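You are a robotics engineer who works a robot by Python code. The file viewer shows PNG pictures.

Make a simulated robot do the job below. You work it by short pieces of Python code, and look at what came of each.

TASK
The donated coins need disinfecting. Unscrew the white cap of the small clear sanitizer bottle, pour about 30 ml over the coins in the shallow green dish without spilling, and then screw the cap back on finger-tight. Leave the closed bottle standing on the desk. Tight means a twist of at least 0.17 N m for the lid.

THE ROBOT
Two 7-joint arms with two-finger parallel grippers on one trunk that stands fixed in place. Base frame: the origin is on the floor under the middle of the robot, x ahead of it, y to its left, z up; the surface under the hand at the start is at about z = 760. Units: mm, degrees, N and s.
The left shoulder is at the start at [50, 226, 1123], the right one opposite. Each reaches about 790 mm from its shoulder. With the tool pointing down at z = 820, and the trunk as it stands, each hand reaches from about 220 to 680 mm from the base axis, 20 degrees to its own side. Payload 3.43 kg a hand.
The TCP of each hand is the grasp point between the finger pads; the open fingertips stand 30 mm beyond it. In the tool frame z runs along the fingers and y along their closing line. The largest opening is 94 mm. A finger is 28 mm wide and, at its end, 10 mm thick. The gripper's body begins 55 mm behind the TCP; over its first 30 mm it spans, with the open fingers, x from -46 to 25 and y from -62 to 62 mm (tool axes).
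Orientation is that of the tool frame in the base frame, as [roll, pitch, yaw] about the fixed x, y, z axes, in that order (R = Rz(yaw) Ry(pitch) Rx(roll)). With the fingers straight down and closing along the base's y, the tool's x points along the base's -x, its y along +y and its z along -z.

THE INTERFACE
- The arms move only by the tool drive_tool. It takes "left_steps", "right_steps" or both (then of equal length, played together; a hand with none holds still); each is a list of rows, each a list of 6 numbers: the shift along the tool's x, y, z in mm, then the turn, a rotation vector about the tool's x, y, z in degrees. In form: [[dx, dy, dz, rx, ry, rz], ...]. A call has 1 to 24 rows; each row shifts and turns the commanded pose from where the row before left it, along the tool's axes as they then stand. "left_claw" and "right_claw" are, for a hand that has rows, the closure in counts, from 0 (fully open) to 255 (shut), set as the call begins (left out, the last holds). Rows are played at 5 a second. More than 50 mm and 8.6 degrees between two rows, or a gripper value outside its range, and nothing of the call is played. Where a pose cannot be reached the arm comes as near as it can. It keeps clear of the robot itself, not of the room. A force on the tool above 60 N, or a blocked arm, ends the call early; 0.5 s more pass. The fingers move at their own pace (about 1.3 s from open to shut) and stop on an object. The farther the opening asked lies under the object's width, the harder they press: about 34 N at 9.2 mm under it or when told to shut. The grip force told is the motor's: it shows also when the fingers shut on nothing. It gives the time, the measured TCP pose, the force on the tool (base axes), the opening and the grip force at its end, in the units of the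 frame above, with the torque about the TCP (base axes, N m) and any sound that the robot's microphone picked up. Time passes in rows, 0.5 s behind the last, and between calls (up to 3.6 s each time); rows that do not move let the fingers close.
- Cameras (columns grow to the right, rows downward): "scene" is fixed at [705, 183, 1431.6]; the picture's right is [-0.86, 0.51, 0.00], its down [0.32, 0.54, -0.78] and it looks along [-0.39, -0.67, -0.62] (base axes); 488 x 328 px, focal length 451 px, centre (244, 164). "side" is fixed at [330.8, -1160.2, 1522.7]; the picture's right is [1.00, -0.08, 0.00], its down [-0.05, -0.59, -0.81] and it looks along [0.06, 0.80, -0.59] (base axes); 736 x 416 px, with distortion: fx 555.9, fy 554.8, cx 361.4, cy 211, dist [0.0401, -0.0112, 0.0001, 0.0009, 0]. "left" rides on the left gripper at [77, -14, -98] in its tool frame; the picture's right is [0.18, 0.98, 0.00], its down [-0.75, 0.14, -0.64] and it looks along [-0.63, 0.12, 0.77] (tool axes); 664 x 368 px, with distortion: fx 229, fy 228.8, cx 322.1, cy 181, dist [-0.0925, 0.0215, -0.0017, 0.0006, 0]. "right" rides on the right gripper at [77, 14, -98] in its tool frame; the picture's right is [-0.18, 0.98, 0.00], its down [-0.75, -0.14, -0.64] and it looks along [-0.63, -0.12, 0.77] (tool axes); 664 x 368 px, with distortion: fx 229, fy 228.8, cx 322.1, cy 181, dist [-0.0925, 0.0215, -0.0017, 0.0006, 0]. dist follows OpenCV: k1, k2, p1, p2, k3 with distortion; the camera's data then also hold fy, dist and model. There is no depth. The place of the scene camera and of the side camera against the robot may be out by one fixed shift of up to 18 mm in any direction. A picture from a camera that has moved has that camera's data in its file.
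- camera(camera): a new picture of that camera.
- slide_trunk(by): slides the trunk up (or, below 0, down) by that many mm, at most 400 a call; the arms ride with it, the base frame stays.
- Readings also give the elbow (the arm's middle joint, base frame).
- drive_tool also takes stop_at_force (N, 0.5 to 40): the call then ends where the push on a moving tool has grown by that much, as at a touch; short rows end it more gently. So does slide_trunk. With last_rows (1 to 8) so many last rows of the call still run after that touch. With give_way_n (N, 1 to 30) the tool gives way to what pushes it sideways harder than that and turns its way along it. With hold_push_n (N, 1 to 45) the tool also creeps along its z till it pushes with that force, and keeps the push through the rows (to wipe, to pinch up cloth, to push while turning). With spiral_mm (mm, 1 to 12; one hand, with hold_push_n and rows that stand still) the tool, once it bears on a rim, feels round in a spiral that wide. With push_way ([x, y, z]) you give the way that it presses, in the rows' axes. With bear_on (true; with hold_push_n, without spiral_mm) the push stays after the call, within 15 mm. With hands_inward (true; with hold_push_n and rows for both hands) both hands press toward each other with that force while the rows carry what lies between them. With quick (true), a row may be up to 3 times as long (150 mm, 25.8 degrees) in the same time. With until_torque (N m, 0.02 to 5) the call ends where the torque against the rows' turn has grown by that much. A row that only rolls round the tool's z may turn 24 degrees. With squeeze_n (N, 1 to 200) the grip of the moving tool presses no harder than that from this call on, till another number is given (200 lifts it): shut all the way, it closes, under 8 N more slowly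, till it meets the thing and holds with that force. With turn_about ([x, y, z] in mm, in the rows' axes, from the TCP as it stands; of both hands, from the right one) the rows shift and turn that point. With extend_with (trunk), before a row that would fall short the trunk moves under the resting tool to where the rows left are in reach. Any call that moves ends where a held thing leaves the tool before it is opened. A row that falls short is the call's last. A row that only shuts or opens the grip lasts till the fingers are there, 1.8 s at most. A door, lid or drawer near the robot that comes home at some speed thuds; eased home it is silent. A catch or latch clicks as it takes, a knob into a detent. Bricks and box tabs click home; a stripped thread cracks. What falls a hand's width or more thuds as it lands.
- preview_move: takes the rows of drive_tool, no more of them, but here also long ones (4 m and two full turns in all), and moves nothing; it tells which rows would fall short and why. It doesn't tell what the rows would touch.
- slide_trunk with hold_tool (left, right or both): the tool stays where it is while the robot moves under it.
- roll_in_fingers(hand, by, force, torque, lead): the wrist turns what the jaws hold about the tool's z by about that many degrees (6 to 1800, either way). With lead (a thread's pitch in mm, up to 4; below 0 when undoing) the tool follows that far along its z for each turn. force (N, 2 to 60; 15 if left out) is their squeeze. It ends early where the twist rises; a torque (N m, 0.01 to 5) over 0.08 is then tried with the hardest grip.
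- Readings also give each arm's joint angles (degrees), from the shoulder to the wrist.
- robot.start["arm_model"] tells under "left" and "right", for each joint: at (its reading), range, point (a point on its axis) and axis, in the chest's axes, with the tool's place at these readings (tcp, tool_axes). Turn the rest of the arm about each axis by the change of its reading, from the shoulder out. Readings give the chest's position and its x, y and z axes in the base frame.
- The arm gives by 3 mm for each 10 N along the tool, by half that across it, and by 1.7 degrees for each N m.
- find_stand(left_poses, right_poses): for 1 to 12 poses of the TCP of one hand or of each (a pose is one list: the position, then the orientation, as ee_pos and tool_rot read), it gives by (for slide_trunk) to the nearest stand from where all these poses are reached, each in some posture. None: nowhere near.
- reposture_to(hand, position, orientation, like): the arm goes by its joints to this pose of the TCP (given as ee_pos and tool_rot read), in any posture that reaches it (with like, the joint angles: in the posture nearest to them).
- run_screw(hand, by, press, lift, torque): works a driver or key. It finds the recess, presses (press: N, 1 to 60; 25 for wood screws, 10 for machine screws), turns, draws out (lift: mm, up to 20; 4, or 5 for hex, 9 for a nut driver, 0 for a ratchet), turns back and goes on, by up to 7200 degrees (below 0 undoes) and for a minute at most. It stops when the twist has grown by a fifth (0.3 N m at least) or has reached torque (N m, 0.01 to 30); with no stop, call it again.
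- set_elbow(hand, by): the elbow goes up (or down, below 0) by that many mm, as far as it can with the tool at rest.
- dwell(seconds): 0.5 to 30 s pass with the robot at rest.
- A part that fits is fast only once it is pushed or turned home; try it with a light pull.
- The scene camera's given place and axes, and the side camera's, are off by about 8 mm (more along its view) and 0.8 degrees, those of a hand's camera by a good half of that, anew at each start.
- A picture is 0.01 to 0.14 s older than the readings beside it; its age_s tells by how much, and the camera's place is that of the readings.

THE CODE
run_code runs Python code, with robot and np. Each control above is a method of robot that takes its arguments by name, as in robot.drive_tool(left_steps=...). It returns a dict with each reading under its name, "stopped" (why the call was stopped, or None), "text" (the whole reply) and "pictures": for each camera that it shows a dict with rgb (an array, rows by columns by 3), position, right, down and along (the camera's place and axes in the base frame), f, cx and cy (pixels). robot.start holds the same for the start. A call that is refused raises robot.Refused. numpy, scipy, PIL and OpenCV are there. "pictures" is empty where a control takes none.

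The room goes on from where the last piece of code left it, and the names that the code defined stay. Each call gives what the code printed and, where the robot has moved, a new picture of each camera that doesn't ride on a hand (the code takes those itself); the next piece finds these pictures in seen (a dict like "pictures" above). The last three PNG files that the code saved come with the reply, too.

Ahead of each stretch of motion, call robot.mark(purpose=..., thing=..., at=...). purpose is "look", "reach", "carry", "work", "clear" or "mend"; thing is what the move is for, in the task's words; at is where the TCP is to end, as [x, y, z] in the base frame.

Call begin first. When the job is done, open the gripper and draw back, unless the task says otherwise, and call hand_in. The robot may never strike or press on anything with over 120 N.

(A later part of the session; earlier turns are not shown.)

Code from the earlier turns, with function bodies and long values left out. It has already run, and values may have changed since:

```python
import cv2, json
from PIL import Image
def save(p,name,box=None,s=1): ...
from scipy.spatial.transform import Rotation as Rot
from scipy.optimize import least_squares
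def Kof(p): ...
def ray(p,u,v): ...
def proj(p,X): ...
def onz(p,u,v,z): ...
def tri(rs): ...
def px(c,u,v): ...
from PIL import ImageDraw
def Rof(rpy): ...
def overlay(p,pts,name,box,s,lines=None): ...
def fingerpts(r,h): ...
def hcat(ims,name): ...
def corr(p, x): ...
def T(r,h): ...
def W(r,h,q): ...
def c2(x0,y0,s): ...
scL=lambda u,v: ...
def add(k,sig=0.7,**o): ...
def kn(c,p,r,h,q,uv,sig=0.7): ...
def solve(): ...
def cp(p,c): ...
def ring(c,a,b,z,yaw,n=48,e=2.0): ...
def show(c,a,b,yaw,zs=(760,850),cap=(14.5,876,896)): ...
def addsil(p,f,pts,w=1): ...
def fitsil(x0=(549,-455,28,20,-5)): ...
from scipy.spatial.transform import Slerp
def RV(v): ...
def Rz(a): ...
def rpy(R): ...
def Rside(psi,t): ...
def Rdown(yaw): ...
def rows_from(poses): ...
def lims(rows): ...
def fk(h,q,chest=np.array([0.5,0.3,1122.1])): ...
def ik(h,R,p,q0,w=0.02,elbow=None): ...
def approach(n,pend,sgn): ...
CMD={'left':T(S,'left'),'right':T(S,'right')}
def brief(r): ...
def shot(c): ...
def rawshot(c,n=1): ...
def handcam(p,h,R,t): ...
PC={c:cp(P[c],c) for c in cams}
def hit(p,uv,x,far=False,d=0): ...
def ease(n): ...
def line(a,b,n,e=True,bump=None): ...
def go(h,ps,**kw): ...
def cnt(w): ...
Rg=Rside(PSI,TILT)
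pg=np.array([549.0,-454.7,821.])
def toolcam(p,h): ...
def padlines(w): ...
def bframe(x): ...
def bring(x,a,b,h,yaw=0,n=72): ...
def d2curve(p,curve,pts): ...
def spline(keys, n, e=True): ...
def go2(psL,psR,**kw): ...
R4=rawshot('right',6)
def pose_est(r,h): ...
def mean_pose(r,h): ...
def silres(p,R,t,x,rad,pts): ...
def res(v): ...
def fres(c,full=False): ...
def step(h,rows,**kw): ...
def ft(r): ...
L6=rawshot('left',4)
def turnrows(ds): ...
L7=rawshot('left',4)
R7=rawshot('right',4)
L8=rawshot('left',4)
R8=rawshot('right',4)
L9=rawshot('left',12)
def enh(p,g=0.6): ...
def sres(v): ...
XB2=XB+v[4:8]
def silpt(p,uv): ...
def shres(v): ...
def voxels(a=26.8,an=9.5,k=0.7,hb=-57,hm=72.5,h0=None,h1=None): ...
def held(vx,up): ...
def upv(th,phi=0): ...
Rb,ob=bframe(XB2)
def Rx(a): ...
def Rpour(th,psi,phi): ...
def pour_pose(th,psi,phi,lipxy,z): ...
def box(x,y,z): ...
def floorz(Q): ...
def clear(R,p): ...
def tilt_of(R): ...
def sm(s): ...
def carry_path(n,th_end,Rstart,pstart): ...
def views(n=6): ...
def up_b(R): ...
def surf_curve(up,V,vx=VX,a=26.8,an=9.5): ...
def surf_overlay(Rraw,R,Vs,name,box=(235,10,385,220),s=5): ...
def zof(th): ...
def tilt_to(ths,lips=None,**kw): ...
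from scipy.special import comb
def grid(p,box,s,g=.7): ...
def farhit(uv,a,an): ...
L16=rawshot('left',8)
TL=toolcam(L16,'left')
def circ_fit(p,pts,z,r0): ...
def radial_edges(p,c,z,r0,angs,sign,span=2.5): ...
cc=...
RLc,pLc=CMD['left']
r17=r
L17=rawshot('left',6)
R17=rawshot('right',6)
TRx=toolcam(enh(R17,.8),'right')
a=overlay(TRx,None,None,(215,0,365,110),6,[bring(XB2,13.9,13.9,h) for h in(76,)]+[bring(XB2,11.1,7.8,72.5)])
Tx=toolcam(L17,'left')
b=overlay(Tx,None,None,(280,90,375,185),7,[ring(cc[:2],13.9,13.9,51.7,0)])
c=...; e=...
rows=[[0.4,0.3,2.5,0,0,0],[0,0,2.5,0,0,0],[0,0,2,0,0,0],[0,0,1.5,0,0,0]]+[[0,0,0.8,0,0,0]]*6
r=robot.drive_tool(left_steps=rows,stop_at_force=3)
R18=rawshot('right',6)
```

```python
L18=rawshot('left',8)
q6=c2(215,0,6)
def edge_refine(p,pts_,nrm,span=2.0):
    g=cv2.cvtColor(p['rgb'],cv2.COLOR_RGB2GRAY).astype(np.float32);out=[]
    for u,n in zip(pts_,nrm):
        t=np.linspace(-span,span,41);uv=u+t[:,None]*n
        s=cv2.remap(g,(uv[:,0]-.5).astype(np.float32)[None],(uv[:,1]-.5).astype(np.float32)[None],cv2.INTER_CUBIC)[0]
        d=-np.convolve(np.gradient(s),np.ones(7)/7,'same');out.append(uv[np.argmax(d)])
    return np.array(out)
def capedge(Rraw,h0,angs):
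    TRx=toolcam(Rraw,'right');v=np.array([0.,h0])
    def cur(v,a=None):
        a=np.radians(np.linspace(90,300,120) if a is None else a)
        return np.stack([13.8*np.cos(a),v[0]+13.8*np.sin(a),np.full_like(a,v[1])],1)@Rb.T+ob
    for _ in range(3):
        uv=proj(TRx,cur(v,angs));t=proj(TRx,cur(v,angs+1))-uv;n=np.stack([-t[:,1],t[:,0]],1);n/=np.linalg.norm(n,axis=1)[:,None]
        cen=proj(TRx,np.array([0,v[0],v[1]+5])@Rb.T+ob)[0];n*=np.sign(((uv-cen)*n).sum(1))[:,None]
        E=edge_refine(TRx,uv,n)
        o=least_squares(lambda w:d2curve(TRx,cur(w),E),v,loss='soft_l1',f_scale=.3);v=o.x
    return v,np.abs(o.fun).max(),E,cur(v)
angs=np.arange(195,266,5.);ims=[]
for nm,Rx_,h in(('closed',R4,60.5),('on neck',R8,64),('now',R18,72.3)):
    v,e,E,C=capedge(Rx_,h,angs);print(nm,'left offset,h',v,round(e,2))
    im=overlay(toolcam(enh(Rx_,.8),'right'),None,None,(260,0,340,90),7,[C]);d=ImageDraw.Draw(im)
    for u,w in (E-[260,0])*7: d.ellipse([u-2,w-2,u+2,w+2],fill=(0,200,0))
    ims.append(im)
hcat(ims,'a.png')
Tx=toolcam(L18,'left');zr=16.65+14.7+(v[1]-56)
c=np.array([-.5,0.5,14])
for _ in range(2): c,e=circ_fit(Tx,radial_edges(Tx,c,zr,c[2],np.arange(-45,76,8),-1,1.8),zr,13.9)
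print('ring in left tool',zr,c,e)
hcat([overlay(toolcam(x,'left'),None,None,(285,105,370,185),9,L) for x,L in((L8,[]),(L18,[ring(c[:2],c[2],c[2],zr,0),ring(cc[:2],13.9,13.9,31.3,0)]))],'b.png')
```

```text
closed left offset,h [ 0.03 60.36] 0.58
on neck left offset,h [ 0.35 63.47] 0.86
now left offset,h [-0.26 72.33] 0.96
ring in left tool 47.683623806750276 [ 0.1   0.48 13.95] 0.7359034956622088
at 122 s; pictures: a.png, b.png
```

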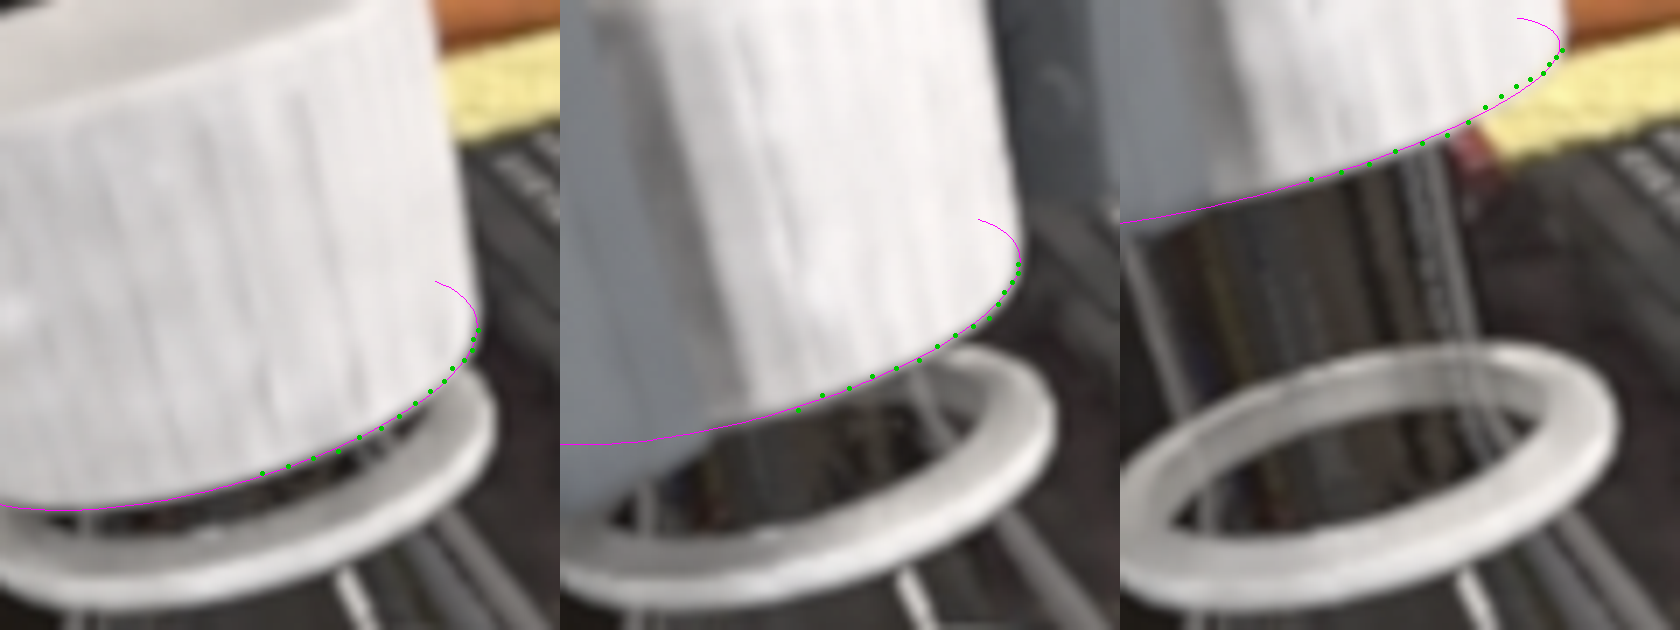

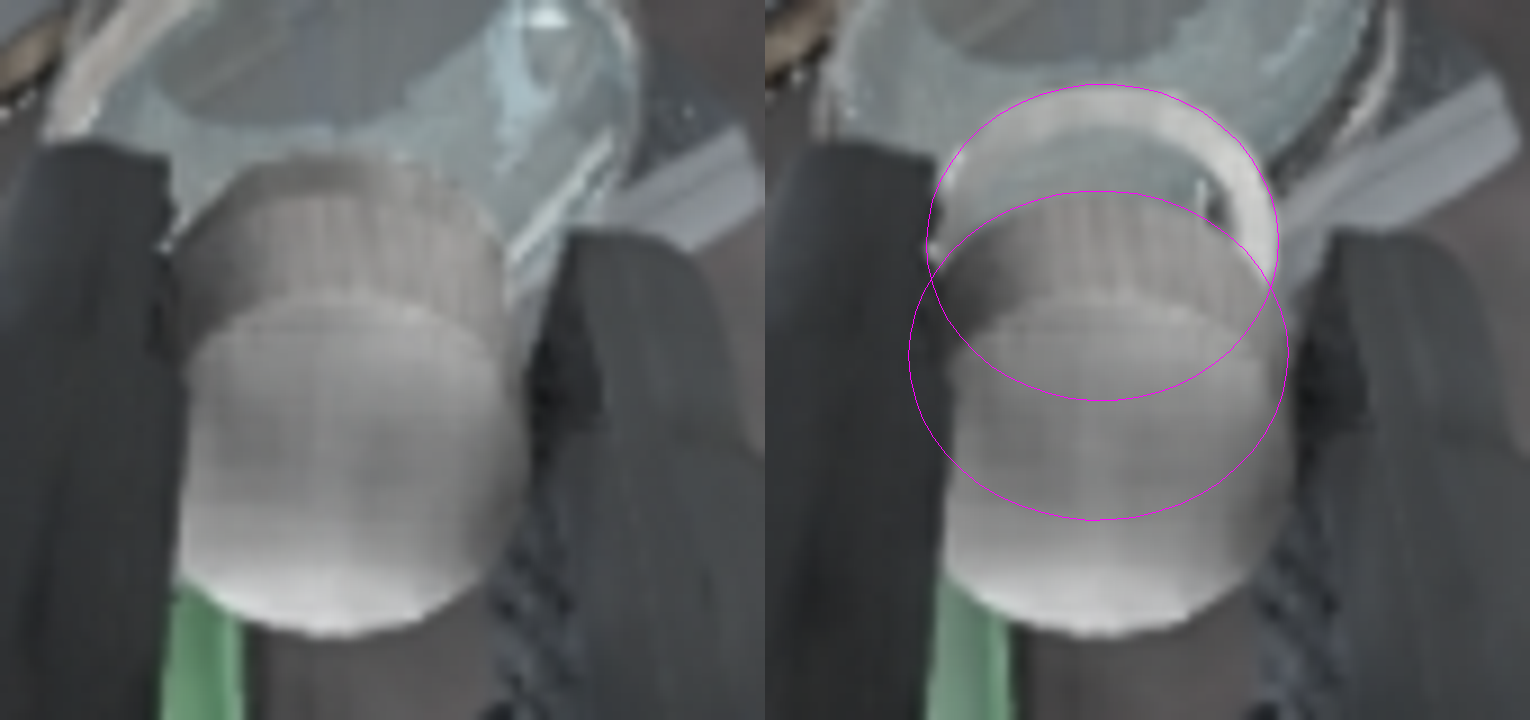

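```python
ims=[]
for nm,Lx,h in(('closed',L6,60.36),('60deg',L7,61.0),('on neck',L8,63.47),('now',L18,72.33)):
    Tx=toolcam(enh(Lx,.8),'left');zr=31.35+h-56
    ims.append(overlay(Tx,None,None,(297,108,352,150),8,[ring(cc[:2],13.95,13.95,zr,0)]))
    ims.append(overlay(Tx,None,None,(297,108,352,150),8))
o=Image.new('RGB',(440*4,336*2))
for i,im in enumerate(ims): o.paste(im,(440*(i//2),336*(i%2)))
o.save('a.png')
```

```text
at 122 s; pictures: a.png
```

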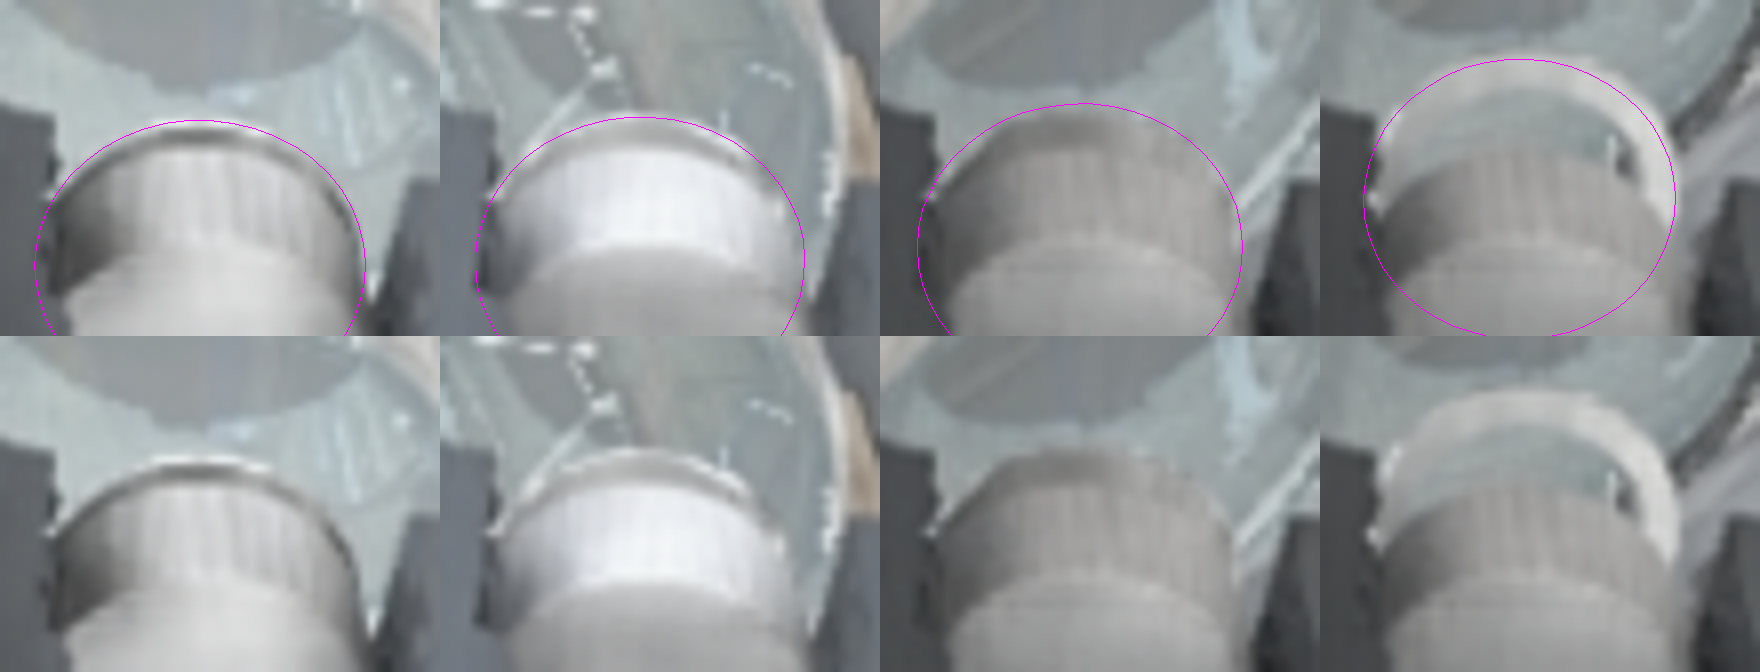

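```python
robot.mark(purpose='work',thing='white cap (seat it on the neck)',at=[449.3,-144.0,963.0])
r=robot.drive_tool(left_steps=[[0.18,0.09,0,0,0,0]]*7+[[0]*6]*4,hold_push_n=2.5);ft(r);print(r['text']);r19=r
R19=rawshot('right',6);L19=rawshot('left',6)
hcat([overlay(enh(R8,.8),None,None,(215,0,365,110),6),overlay(enh(R19,.8),None,None,(215,0,365,110),6)],'a.png')
```

```text
125.0 stop: None | L [449.1, -142.8, 963.8] [-180.0, 0.1, 90.0] F [-0.21, -0.77, 0.16] T [-0.07, -0.02, 0.01] w 26.5 q7 161.7 
     | R [450.3, -142.8, 868.1] [179.0, -80.8, 41.3] F [0.15, 0.8, -2.89] T [-0.07, 0.01, 0.01] w 44.7 {}
clock: 125.0
left_ee_pos: [449.1, -142.8, 963.8]
left_tool_rot: [-180.0, 0.1, 90.0]
left_force: [0.5, -1.6, -0.4]
left_mean force: [-0.21, -0.77, 0.16]
left_ft_torque: [-0.07, -0.02, 0.01]
left_width: 26.5
left_gripper_force: 33.4
left_joint angles: [94.3, -14.5, -89.8, 57.2, -86.0, 91.5, 161.7]
left_elbow: [339.7, 134.3, 1143.6]
right_ee_pos: [450.3, -142.8, 868.1]
right_tool_rot: [179.0, -80.8, 41.3]
right_force: [-1.0, 0.7, -2.3]
right_mean force: [0.15, 0.8, -2.89]
right_ft_torque: [-0.07, 0.01, 0.01]
right_width: 44.7
right_gripper_force: 33.6
right_joint angles: [-8.1, -1.6, 8.8, 118.1, -116.6, 56.5, -58.9]
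right_elbow: [22.9, -217.6, 820.1]
left joints allow a turn about the tool's z of: [330.0, -10.0]
trunk travel left (down, up): [-150.0, 117.0]
chest position: [0.7, 0.2, 1121.8]
chest axes: [[1.0, 0.0, -0.0002], [0.0, 1.0, 0.0001], [0.0002, -0.0001, 1.0]]
at 125 s; pictures: scene, side, a.png
```

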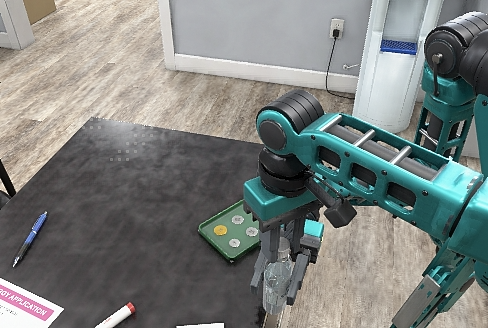

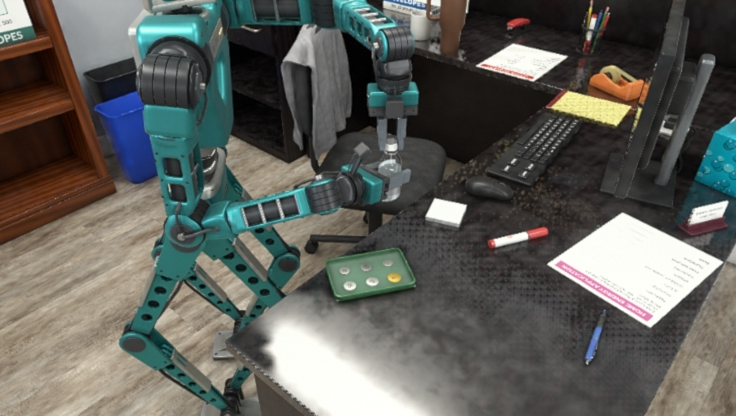

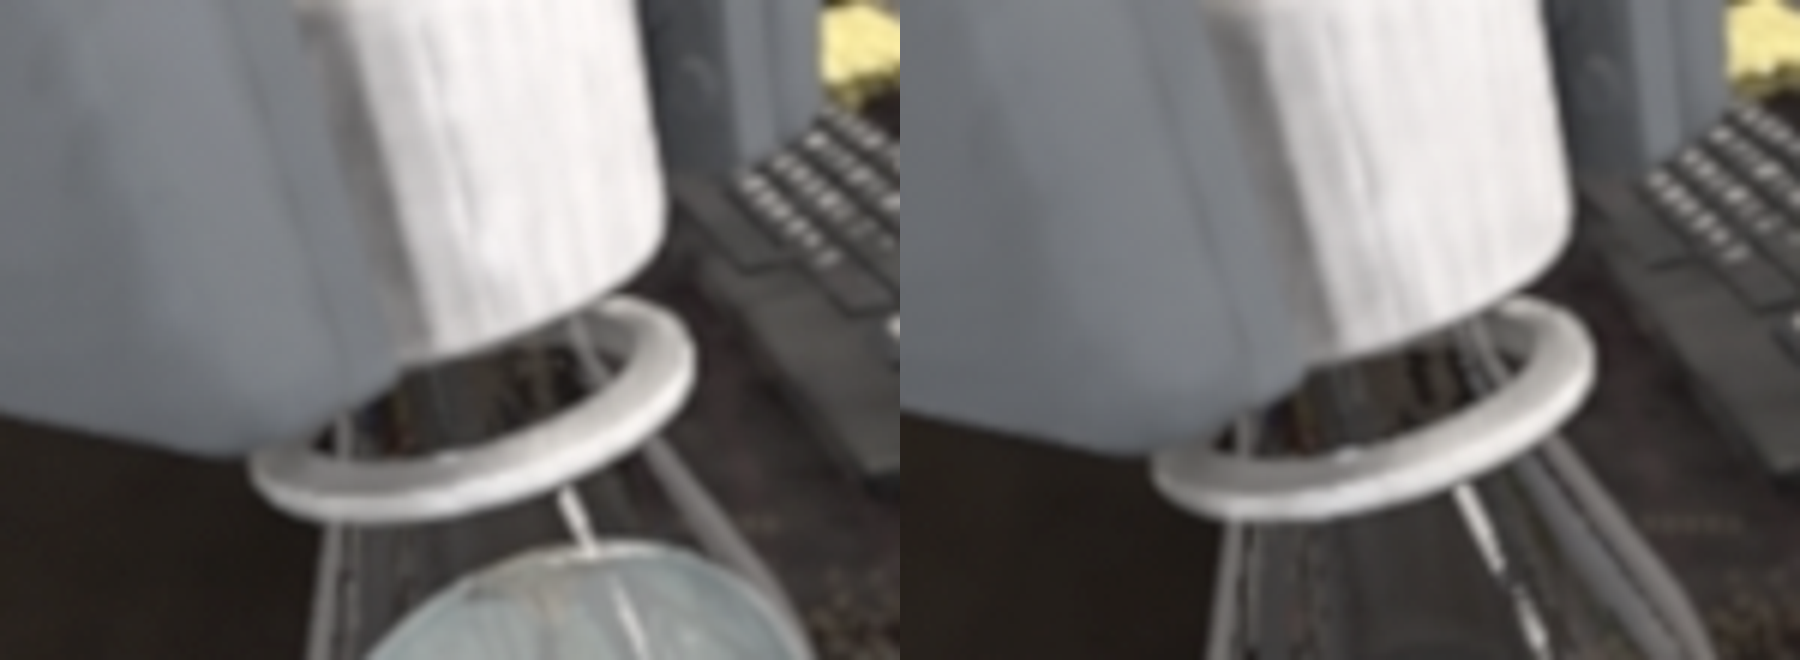

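```python
robot.mark(purpose='work',thing='white cap (screw on)',at=[449.1,-142.8,960.5])
r=robot.drive_tool(left_steps=[[0,0,0,0,0,d] for d in(5,10,16,20,22,22,22,22,22,20,17,13,9)],hold_push_n=3,until_torque=0.14);ft(r);print(r['text']);r20=r
R20=rawshot('right',6);L20=rawshot('left',6)
hcat([overlay(enh(R20,.8),None,None,(205,0,375,150),5),overlay(L20,None,None,(250,70,400,220),5)],'a.png')
```

```text
128.1 stop: None | L [448.9, -143.6, 960.6] [-179.9, -0.7, -130.1] F [0.1, -2.5, 1.5] T [-0.22, 0.13, 0.06] w 26.5 q7 -58.3 
     | R [450.7, -143.9, 869.0] [178.0, -80.8, 42.2] F [-0.7, 3.5, -4.8] T [-0.02, -0.09, -0.03] w 44.7 {}
clock: 128.1
left_ee_pos: [448.9, -143.6, 960.6]
left_tool_rot: [-179.9, -0.7, -130.1]
left_force: [0.1, -2.5, 1.5]
left_ft_torque: [-0.22, 0.13, 0.06]
left_width: 26.5
left_gripper_force: 34.0
left_joint angles: [93.0, -14.3, -88.3, 57.3, -87.6, 91.9, -58.3]
left_elbow: [339.7, 132.3, 1137.5]
right_ee_pos: [450.7, -143.9, 869.0]
right_tool_rot: [178.0, -80.8, 42.2]
right_force: [-0.7, 3.5, -4.8]
right_ft_torque: [-0.02, -0.09, -0.03]
right_width: 44.7
right_gripper_force: 33.9
right_joint angles: [-8.1, -1.7, 8.7, 118.0, -116.6, 56.3, -59.1]
right_elbow: [22.9, -217.6, 820.1]
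left joints allow a turn about the tool's z of: [110.0, -230.0]
trunk travel left (down, up): [-150.0, 117.0]
chest position: [0.7, 0.3, 1121.8]
chest axes: [[1.0, 0.0, -0.0003], [0.0, 1.0, 0.0], [0.0003, 0.0, 1.0]]
at 128 s; pictures: scene, side, a.png
```

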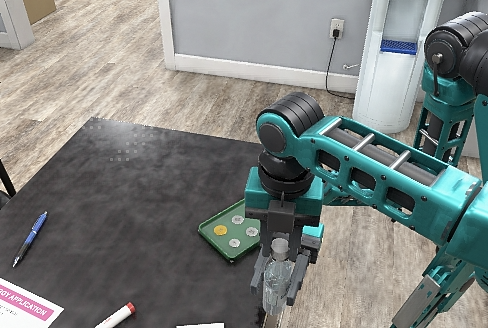

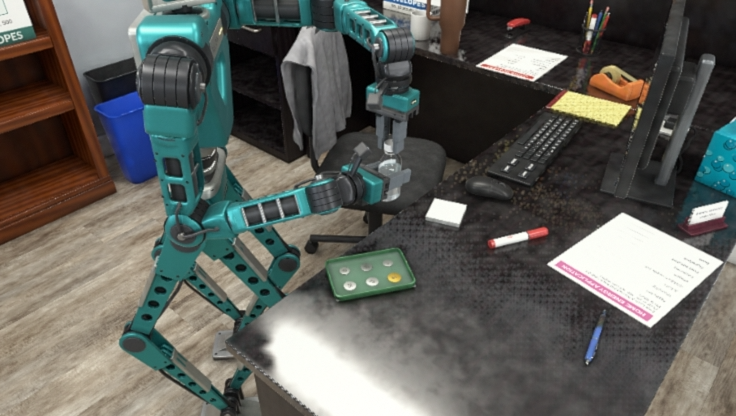

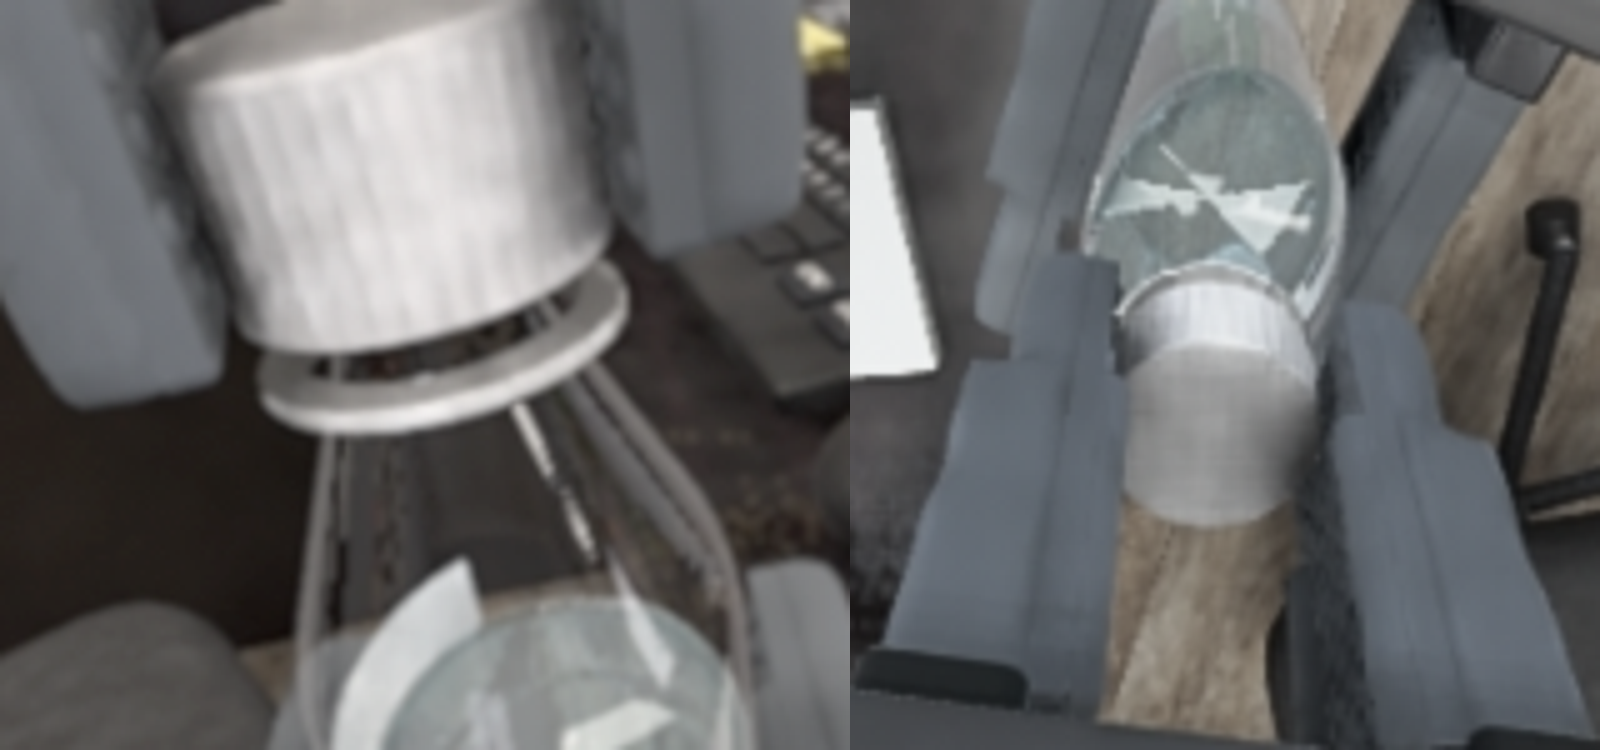

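```python
def gap(Rraw,h0,angs=np.arange(150,235,5.)):
    TRx=toolcam(Rraw,'right');out=[]
    # near-edge heights of cap bottom and of the ring's underside, in the bottle frame
    for rad,h in((13.8,h0),(14.0,55.2)):
        a=np.radians(angs);Q=np.stack([rad*np.cos(a),rad*np.sin(a),np.full_like(a,h)],1)@Rb.T+ob
        uv=proj(TRx,Q);dn=proj(TRx,Q-Rb[:,2])-uv;L=np.linalg.norm(dn,axis=1);n=dn/L[:,None]
        E=edge_refine(TRx,uv,n,3.0);out.append(h-np.median(((E-uv)*n).sum(1)/L))
    return out[0],out[1],out[0]-out[1]
print('closed',gap(R4,60.4));print('60deg',gap(R7,61,np.arange(140,190,5.)));print('now',gap(R20,61.3))
```

```text
closed (np.float64(60.35324484684817), np.float64(55.50857302559633), np.float64(4.844671821251843))
60deg (np.float64(61.070259530054614), np.float64(55.535168667746724), np.float64(5.535090862307889))
now (np.float64(61.068245025485524), np.float64(55.61199039877766), np.float64(5.456254626707867))
at 128 s; pictures: none, as the robot has not moved
```

```python
ds=[5,7,6,5,4,3]+[2]*18
r=robot.drive_tool(left_steps=[[0,0,4.0*d/360,0,0,d] for d in ds],until_torque=0.2);ft(r);print(r['text']);r21=r
R21=rawshot('right',6);L21=rawshot('left',6)
print(gap(R21,60.5,np.arange(150,195,5.)),gap(R4,60.4,np.arange(150,195,5.)))
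hcat([overlay(enh(R21,.8),None,None,(205,0,375,150),5),overlay(L21,None,None,(250,70,400,220),5)],'a.png')
```

```text
132.3 stop: stopped in row 12 (left hand): the torque grew by the amount asked; the commanded pose is now the measured one | L [448.4, -143.4, 960.5] [-179.6, -0.3, -170.5] F [0.6, -0.7, 1.2] T [-0.04, 0.02, -0.03] w 26.5 q7 -98.4 
     | R [450.8, -144.2, 869.3] [177.0, -80.9, 42.8] F [0.2, 0.0, -4.3] T [-0.03, -0.02, 0.05] w 44.7 {}
clock: 132.3
left_ee_pos: [448.4, -143.4, 960.5]
left_tool_rot: [-179.6, -0.3, -170.5]
left_force: [0.6, -0.7, 1.2]
left_ft_torque: [-0.04, 0.02, -0.03]
left_width: 26.5
left_gripper_force: 33.9
left_joint angles: [92.9, -14.3, -88.2, 57.5, -87.9, 92.1, -98.4]
left_elbow: [339.7, 132.3, 1137.5]
right_ee_pos: [450.8, -144.2, 869.3]
right_tool_rot: [177.0, -80.9, 42.8]
right_force: [0.2, 0.0, -4.3]
right_ft_torque: [-0.03, -0.02, 0.05]
right_width: 44.7
right_gripper_force: 33.5
right_joint angles: [-8.2, -1.9, 8.7, 118.2, -116.9, 56.0, -59.2]
right_elbow: [27.4, -218.6, 819.9]
left joints allow a turn about the tool's z of: [70.0, -270.0]
trunk travel left (down, up): [-150.0, 117.0]
chest position: [0.7, 0.2, 1121.8]
chest axes: [[1.0, 0.0, -0.0002], [0.0, 1.0, 0.0001], [0.0002, -0.0001, 1.0]]
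stopped in row 12 (left hand): the torque grew by the amount asked; the commanded pose is now the measured one
(np.float64(60.63988972397078), np.float64(55.66261906904967), np.float64(4.977270654921114)) (np.float64(60.4), np.float64(55.508992799083245), np.float64(4.891007200916754))
at 132 s; pictures: scene, side, a.png
```

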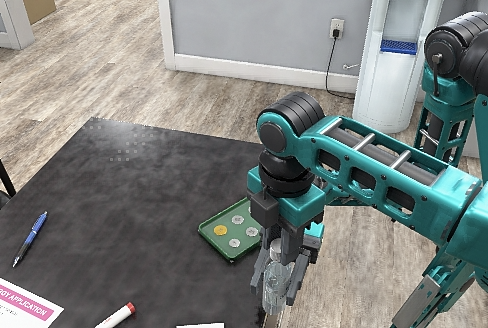

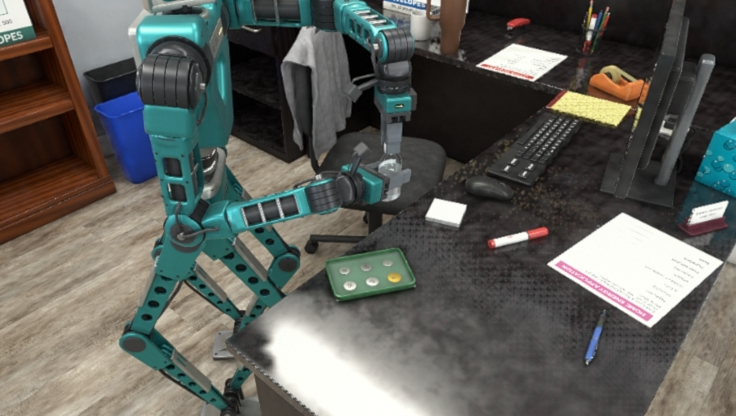

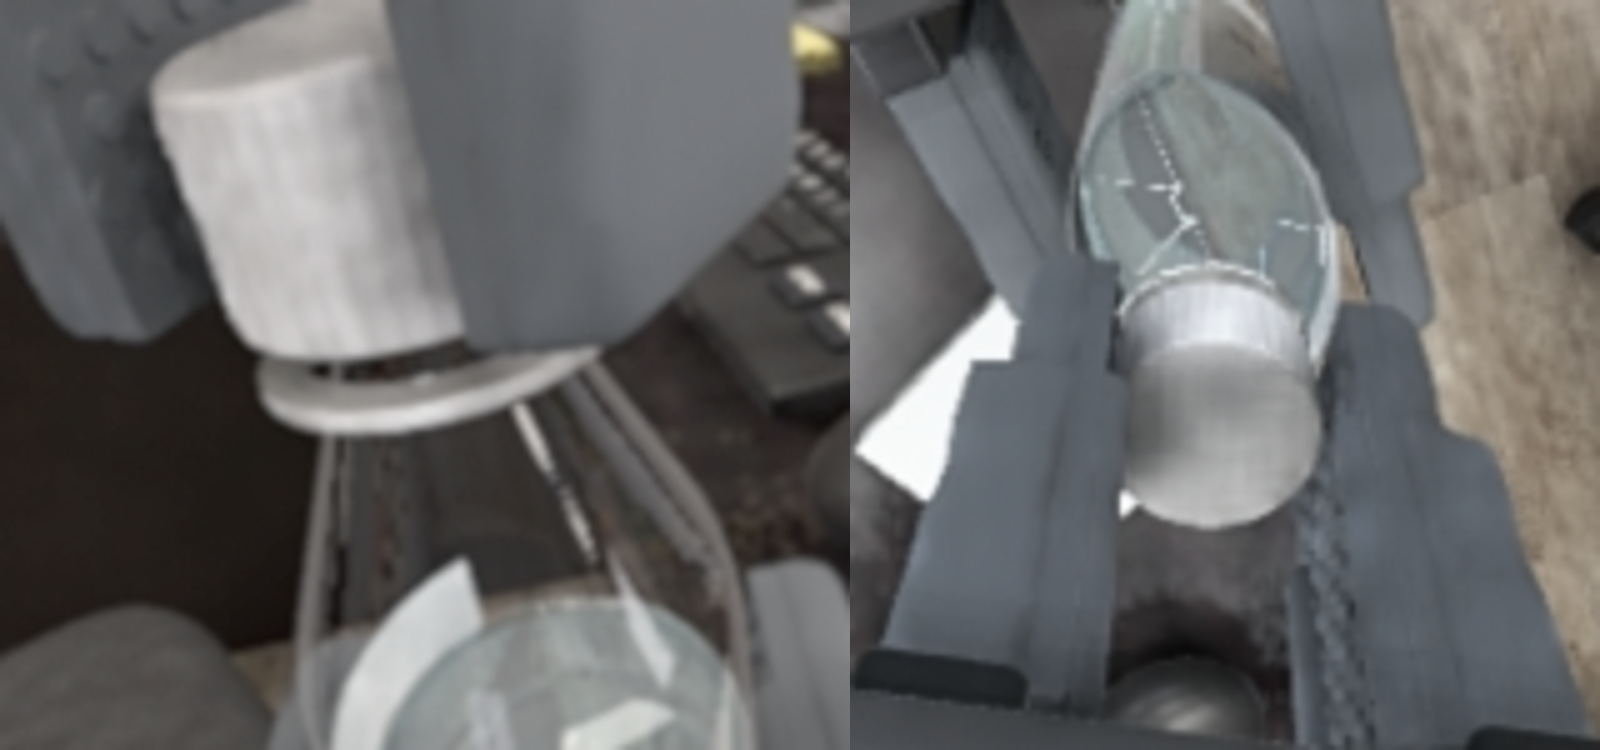

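```python
r=robot.drive_tool(left_steps=[[0,0,0.01,0,0,1.0]]*4+[[0]*6]*2,until_torque=0.4);ft(r);r22=r
print([l for l in r['text'].split('\n') if not l.startswith(('left_','right_','chest','trunk'))])
ts=[(r['left_ft_torque'][2],r['right_ft_torque'][2])]
for _ in range(2):
    r=robot.dwell(seconds=0.5);ts.append((r['left_ft_torque'][2],r['right_ft_torque'][2]))
print(ts);r22=r
R22=rawshot('right',6);print(gap(R22,60.5,np.arange(150,195,5.)))
```

```text
134.3 stop: None | L [449.2, -143.6, 959.0] [-179.5, -0.4, -173.9] F [-0.19, -1.1, -0.46] T [-0.02, -0.02, 0.27] w 26.5 q7 -102.1 
     | R [450.7, -144.3, 868.8] [177.3, -80.8, 42.4] F [0.17, 0.52, -2.78] T [-0.04, 0.02, -0.3] w 44.7 {}
['clock: 134.3', "left joints allow a turn about the tool's z of: [70.0, -270.0]"]
[(0.27, -0.3), (0.21, -0.28), (0.3, -0.27)]
(np.float64(60.594050865743775), np.float64(55.66261906904967), np.float64(4.931431796694106))
at 135 s; pictures: scene, side
```

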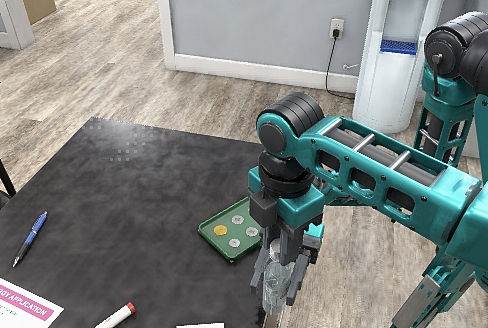

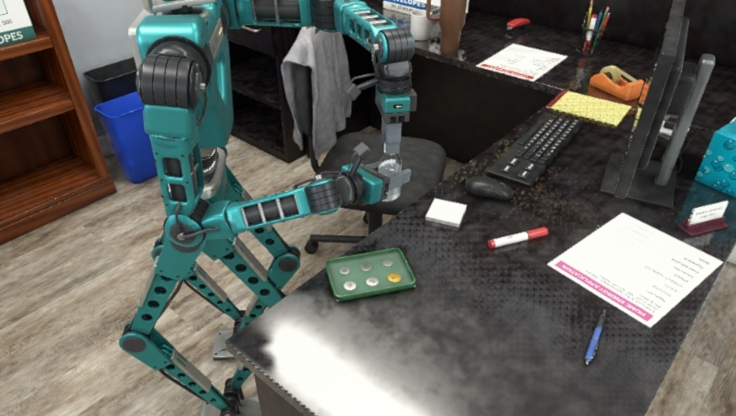

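```python
RLm,pLm=T(r22,'left');CMD['left']=(RLm,pLm)
away=np.array([440,-50,1040.])
robot.mark(purpose='clear',thing='white cap',at=[float(v) for v in away])
r=robot.drive_tool(left_steps=[[0]*6],left_claw=cnt(52));ft(r)
def bez(Pk,s):
    Pk=np.array(Pk,float);m=len(Pk)-1;return np.array([comb(m,i)*s**i*(1-s)**(m-i) for i in range(m+1)])@Pk
n=24
psL=[(RLm,bez([pLm,pLm+[0,0,70],pLm+[0,10,85],away],0.5*(min(i/14,1)+sm(i/14)))) for i in range(n+1)]
sl=Slerp([0,1],Rot.from_matrix([CMD['right'][0],Rg]))
pdn=pg+[0,0,4.5]
psR=[(sl(float(sm((i-3)/19))).as_matrix(),bez([CMD['right'][1],pg+[-30,80,70],pg+[0,0,70],pdn],sm((i-3)/21))) for i in range(n+1)]
print(lims(rows_from(psR)),[round(clear(*x)) for x in psR]);print([ (round(a[1][2]-pLm[2]),round(np.linalg.norm(b[1]-psR[0][1]))) for a,b in zip(psL,psR)][:8])
pv=robot.preview_move(left_steps=rows_from(psL),right_steps=rows_from(psR))['text'];print(pv);assert 'every row' in pv
robot.mark(purpose='carry',thing='closed sanitizer bottle, back to its place on the desk',at=[float(v) for v in pg])
r=go2(psL,psR);ft(r)
dn=Rg.T@np.array([0,0,-1.])
r=robot.drive_tool(right_steps=[[float(x) for x in dn*d]+[0,0,0] for d in(1.5,1.2,1,1,1,1,1,1,1)],stop_at_force=2.5);ft(r);r23=r
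r=robot.dwell(seconds=1);ft(r)
R23=rawshot('right',3);save(R23,'a.png',s=1.5)
```

```text
136.4 stop: None | L [449.4, -143.7, 958.9] [-179.6, -0.4, -173.9] F [-0.19, 0.13, 0.09] T [0.01, 0.0, -0.01] w 51.5 q7 -102.1 
     | R [450.7, -143.9, 868.6] [177.3, -81.0, 42.6] F [0.18, -0.37, -2.73] T [-0.04, -0.05, -0.02] w 44.7 {}
(24, np.float64(31.7), np.float64(2.45)) [48, 48, 48, 48, 48, 49, 51, 53, 55, 44, 46, 60, 60, 59, 56, 53, 48, 42, 35, 27, 20, 13, 8, 4, 3]
[(0, 0), (9, 0), (19, 0), (31, 0), (42, 5), (52, 18), (61, 39), (68, 64)]
every row is in reach
141.6 stop: None | L [437.6, -49.7, 1040.1] [-179.6, -0.4, -173.9] F [0.7, -0.4, 0.8] T [0.02, -0.02, -0.01] w 51.5 q7 -98.1 
     | R [547.8, -454.0, 827.0] [178.2, -81.1, 10.8] F [0.4, 0.8, -2.8] T [0.04, 0.0, 0.02] w 44.7 {}
143.7 stop: stopped in row 8 (right hand): the force on the tool changed by as much as was asked; the commanded pose now lies on the row's line, as far along as the tool got | L [437.4, -49.5, 1040.2] [-179.6, -0.4, -173.9] F [0.6, 0.5, -0.4] T [0.0, -0.01, 0.0] w 51.5 q7 -98.1 
     | R [549.4, -455.1, 819.8] [178.6, -81.3, 10.6] F [0.2, -0.1, 0.0] T [0.04, -0.01, -0.01] w 44.7 {}
144.7 stop: None | L [437.4, -49.6, 1040.3] [-179.6, -0.4, -173.9] F [-0.03, -0.09, -0.31] T [0.0, -0.01, 0.0] w 51.5 q7 -98.1 
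     | R [547.0, -454.0, 819.4] [177.8, -81.3, 11.3] F [0.47, -0.61, -0.61] T [-0.04, -0.03, 0.02] w 44.7 {}
at 145 s; pictures: scene, side, a.png
```

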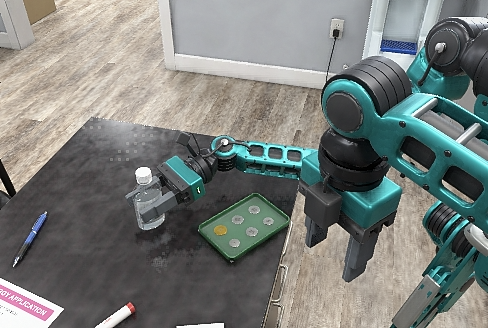

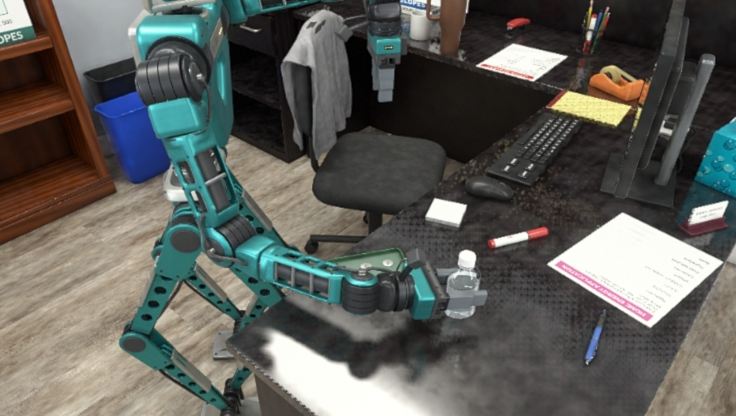

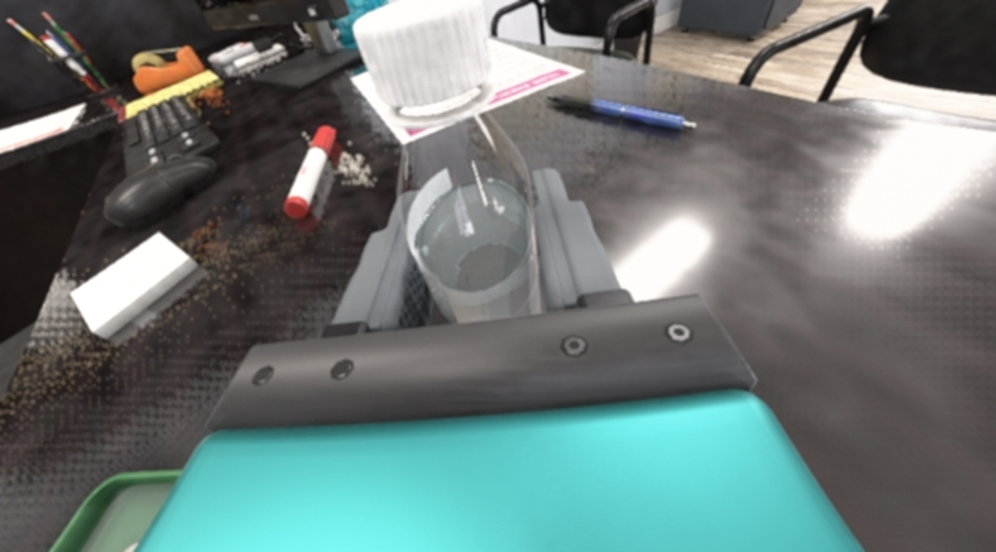

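```python
p1=np.array([548.5,-454.6,820.]);CMD['right']=(Rg,p1)
end=p1-Rg[:,2]*115+[0,-5,95]
robot.mark(purpose='clear',thing='closed sanitizer bottle',at=[float(v) for v in end])
r=robot.drive_tool(right_steps=[[0]*6],right_claw=cnt(72));ft(r)
ps=[(Rg,bez([p1,p1-Rg[:,2]*85+[0,0,8],end],s)) for s in ease(11)]
pv=robot.preview_move(right_steps=rows_from(ps))['text'];print(pv);assert 'every row' in pv
r=go('right',ps,right_claw=0);ft(r);r24=r
F={c:cp(rawshot(c,6),c) for c in('scene','side','right')}
hcat([overlay(PC['scene'],None,None,(110,150,310,290),4),overlay(F['scene'],None,None,(110,150,310,290),4)],'a.png')
hcat([overlay(PC['side'],None,None,(300,220,500,345),4),overlay(F['side'],None,None,(300,220,500,345),4)],'b.png')
save(F['right'],'c.png',s=2)
```

```text
145.4 stop: None | L [437.3, -49.5, 1040.3] [-179.6, -0.4, -173.9] F [0.36, 0.28, -0.14] T [-0.03, -0.01, -0.02] w 51.5 q7 -98.1 
     | R [547.0, -453.9, 819.4] [177.9, -81.3, 11.1] F [0.4, -0.21, -0.28] T [0.03, -0.01, 0.03] w 71.7 {}
every row is in reach
148.1 stop: None | L [437.3, -49.5, 1040.3] [-179.6, -0.4, -173.9] F [-0.3, 0.1, -0.8] T [0.01, 0.02, -0.02] w 51.5 q7 -98.1 
     | R [436.6, -476.0, 932.9] [177.8, -81.2, 11.2] F [0.4, -0.8, -0.8] T [-0.05, -0.01, -0.01] w 93.5 {}
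at 148 s; pictures: scene, side, a.png, b.png, c.png
```

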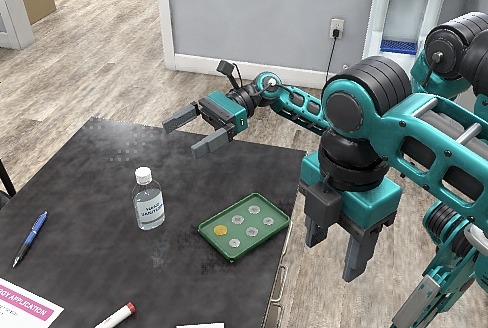

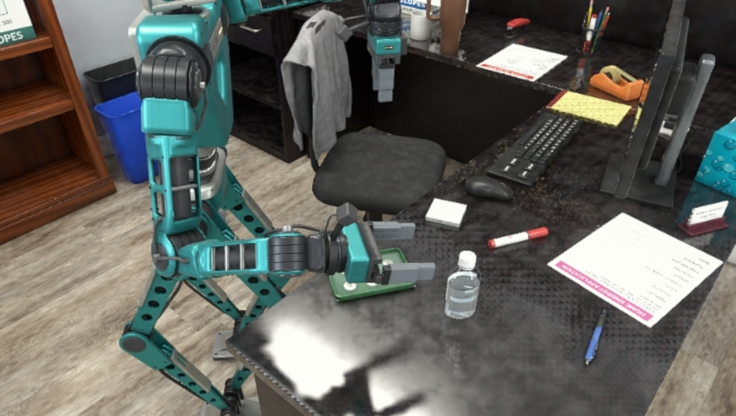

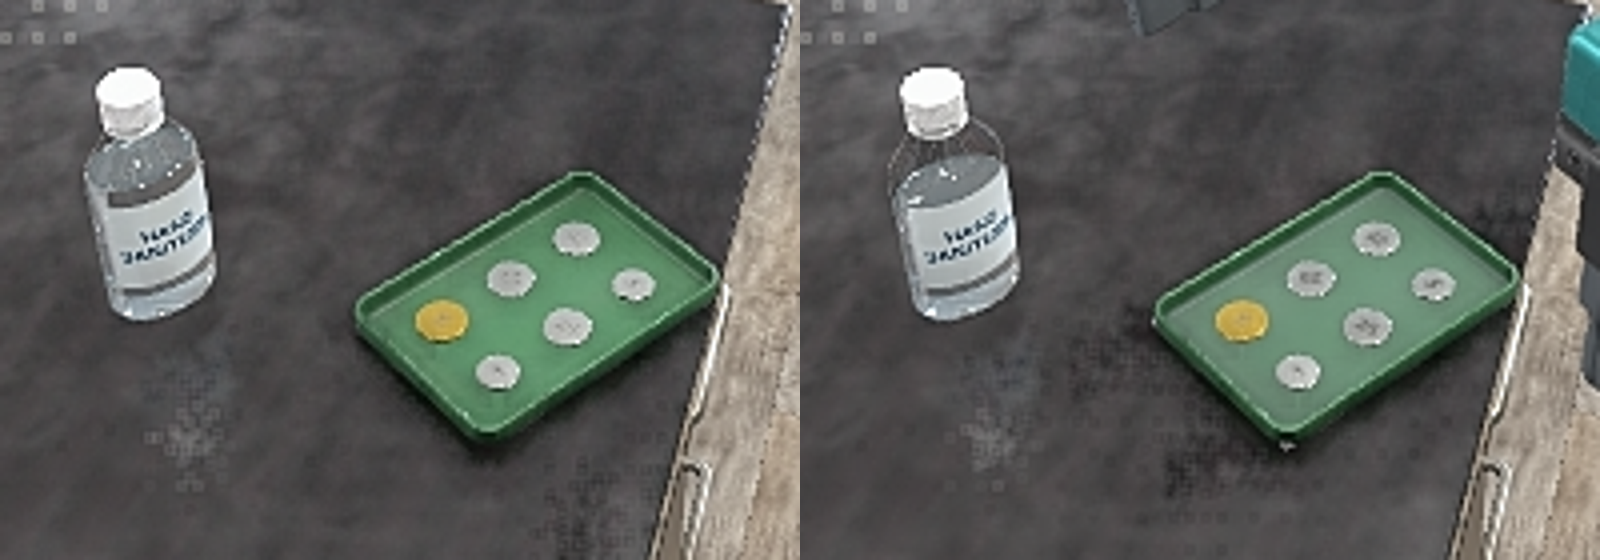

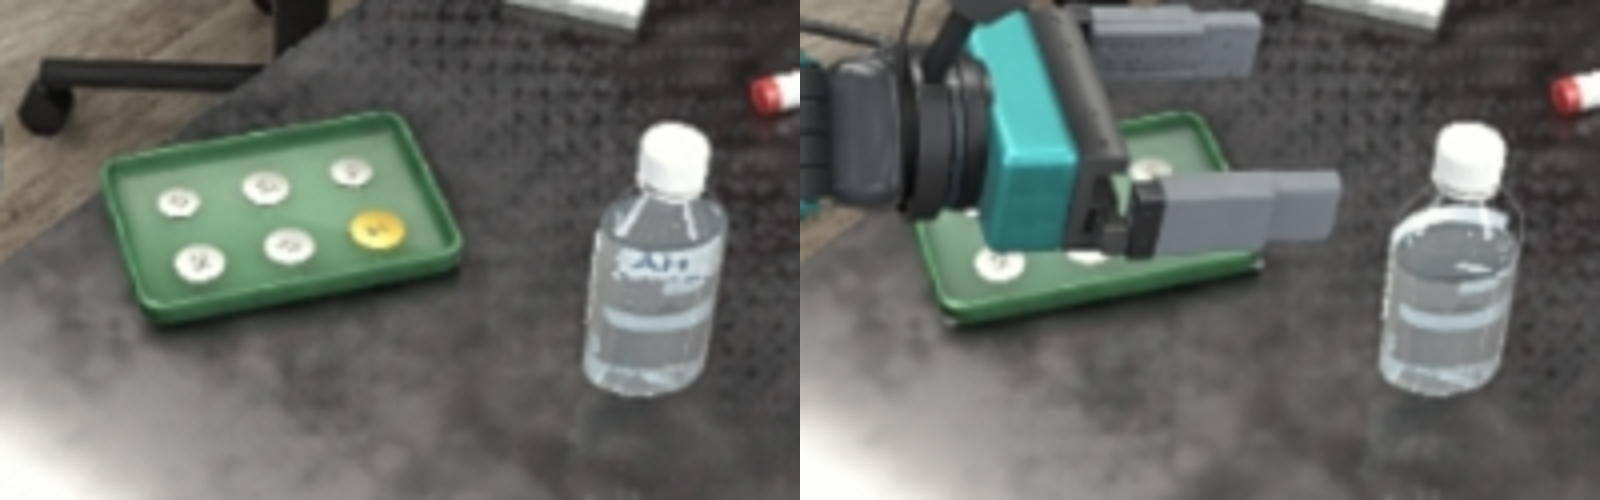

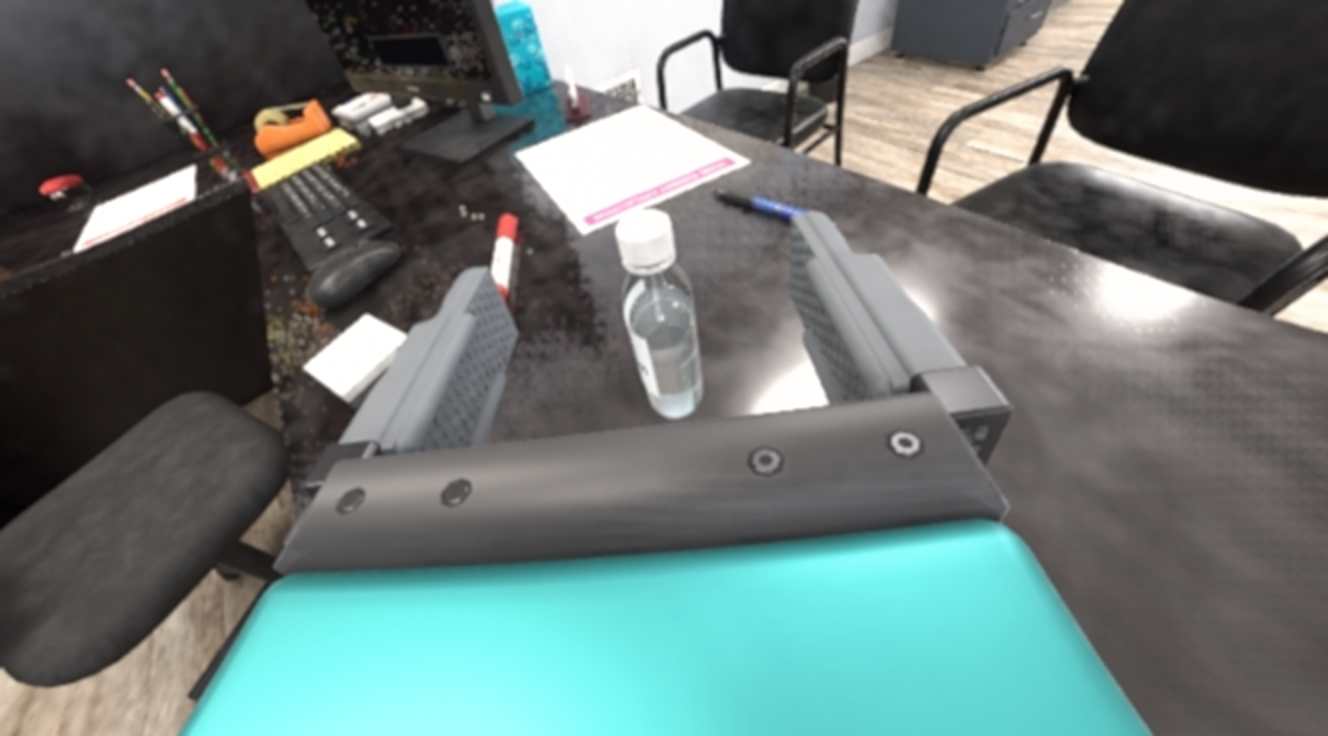

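Request:
hand_in()

```text
Handed in.
```

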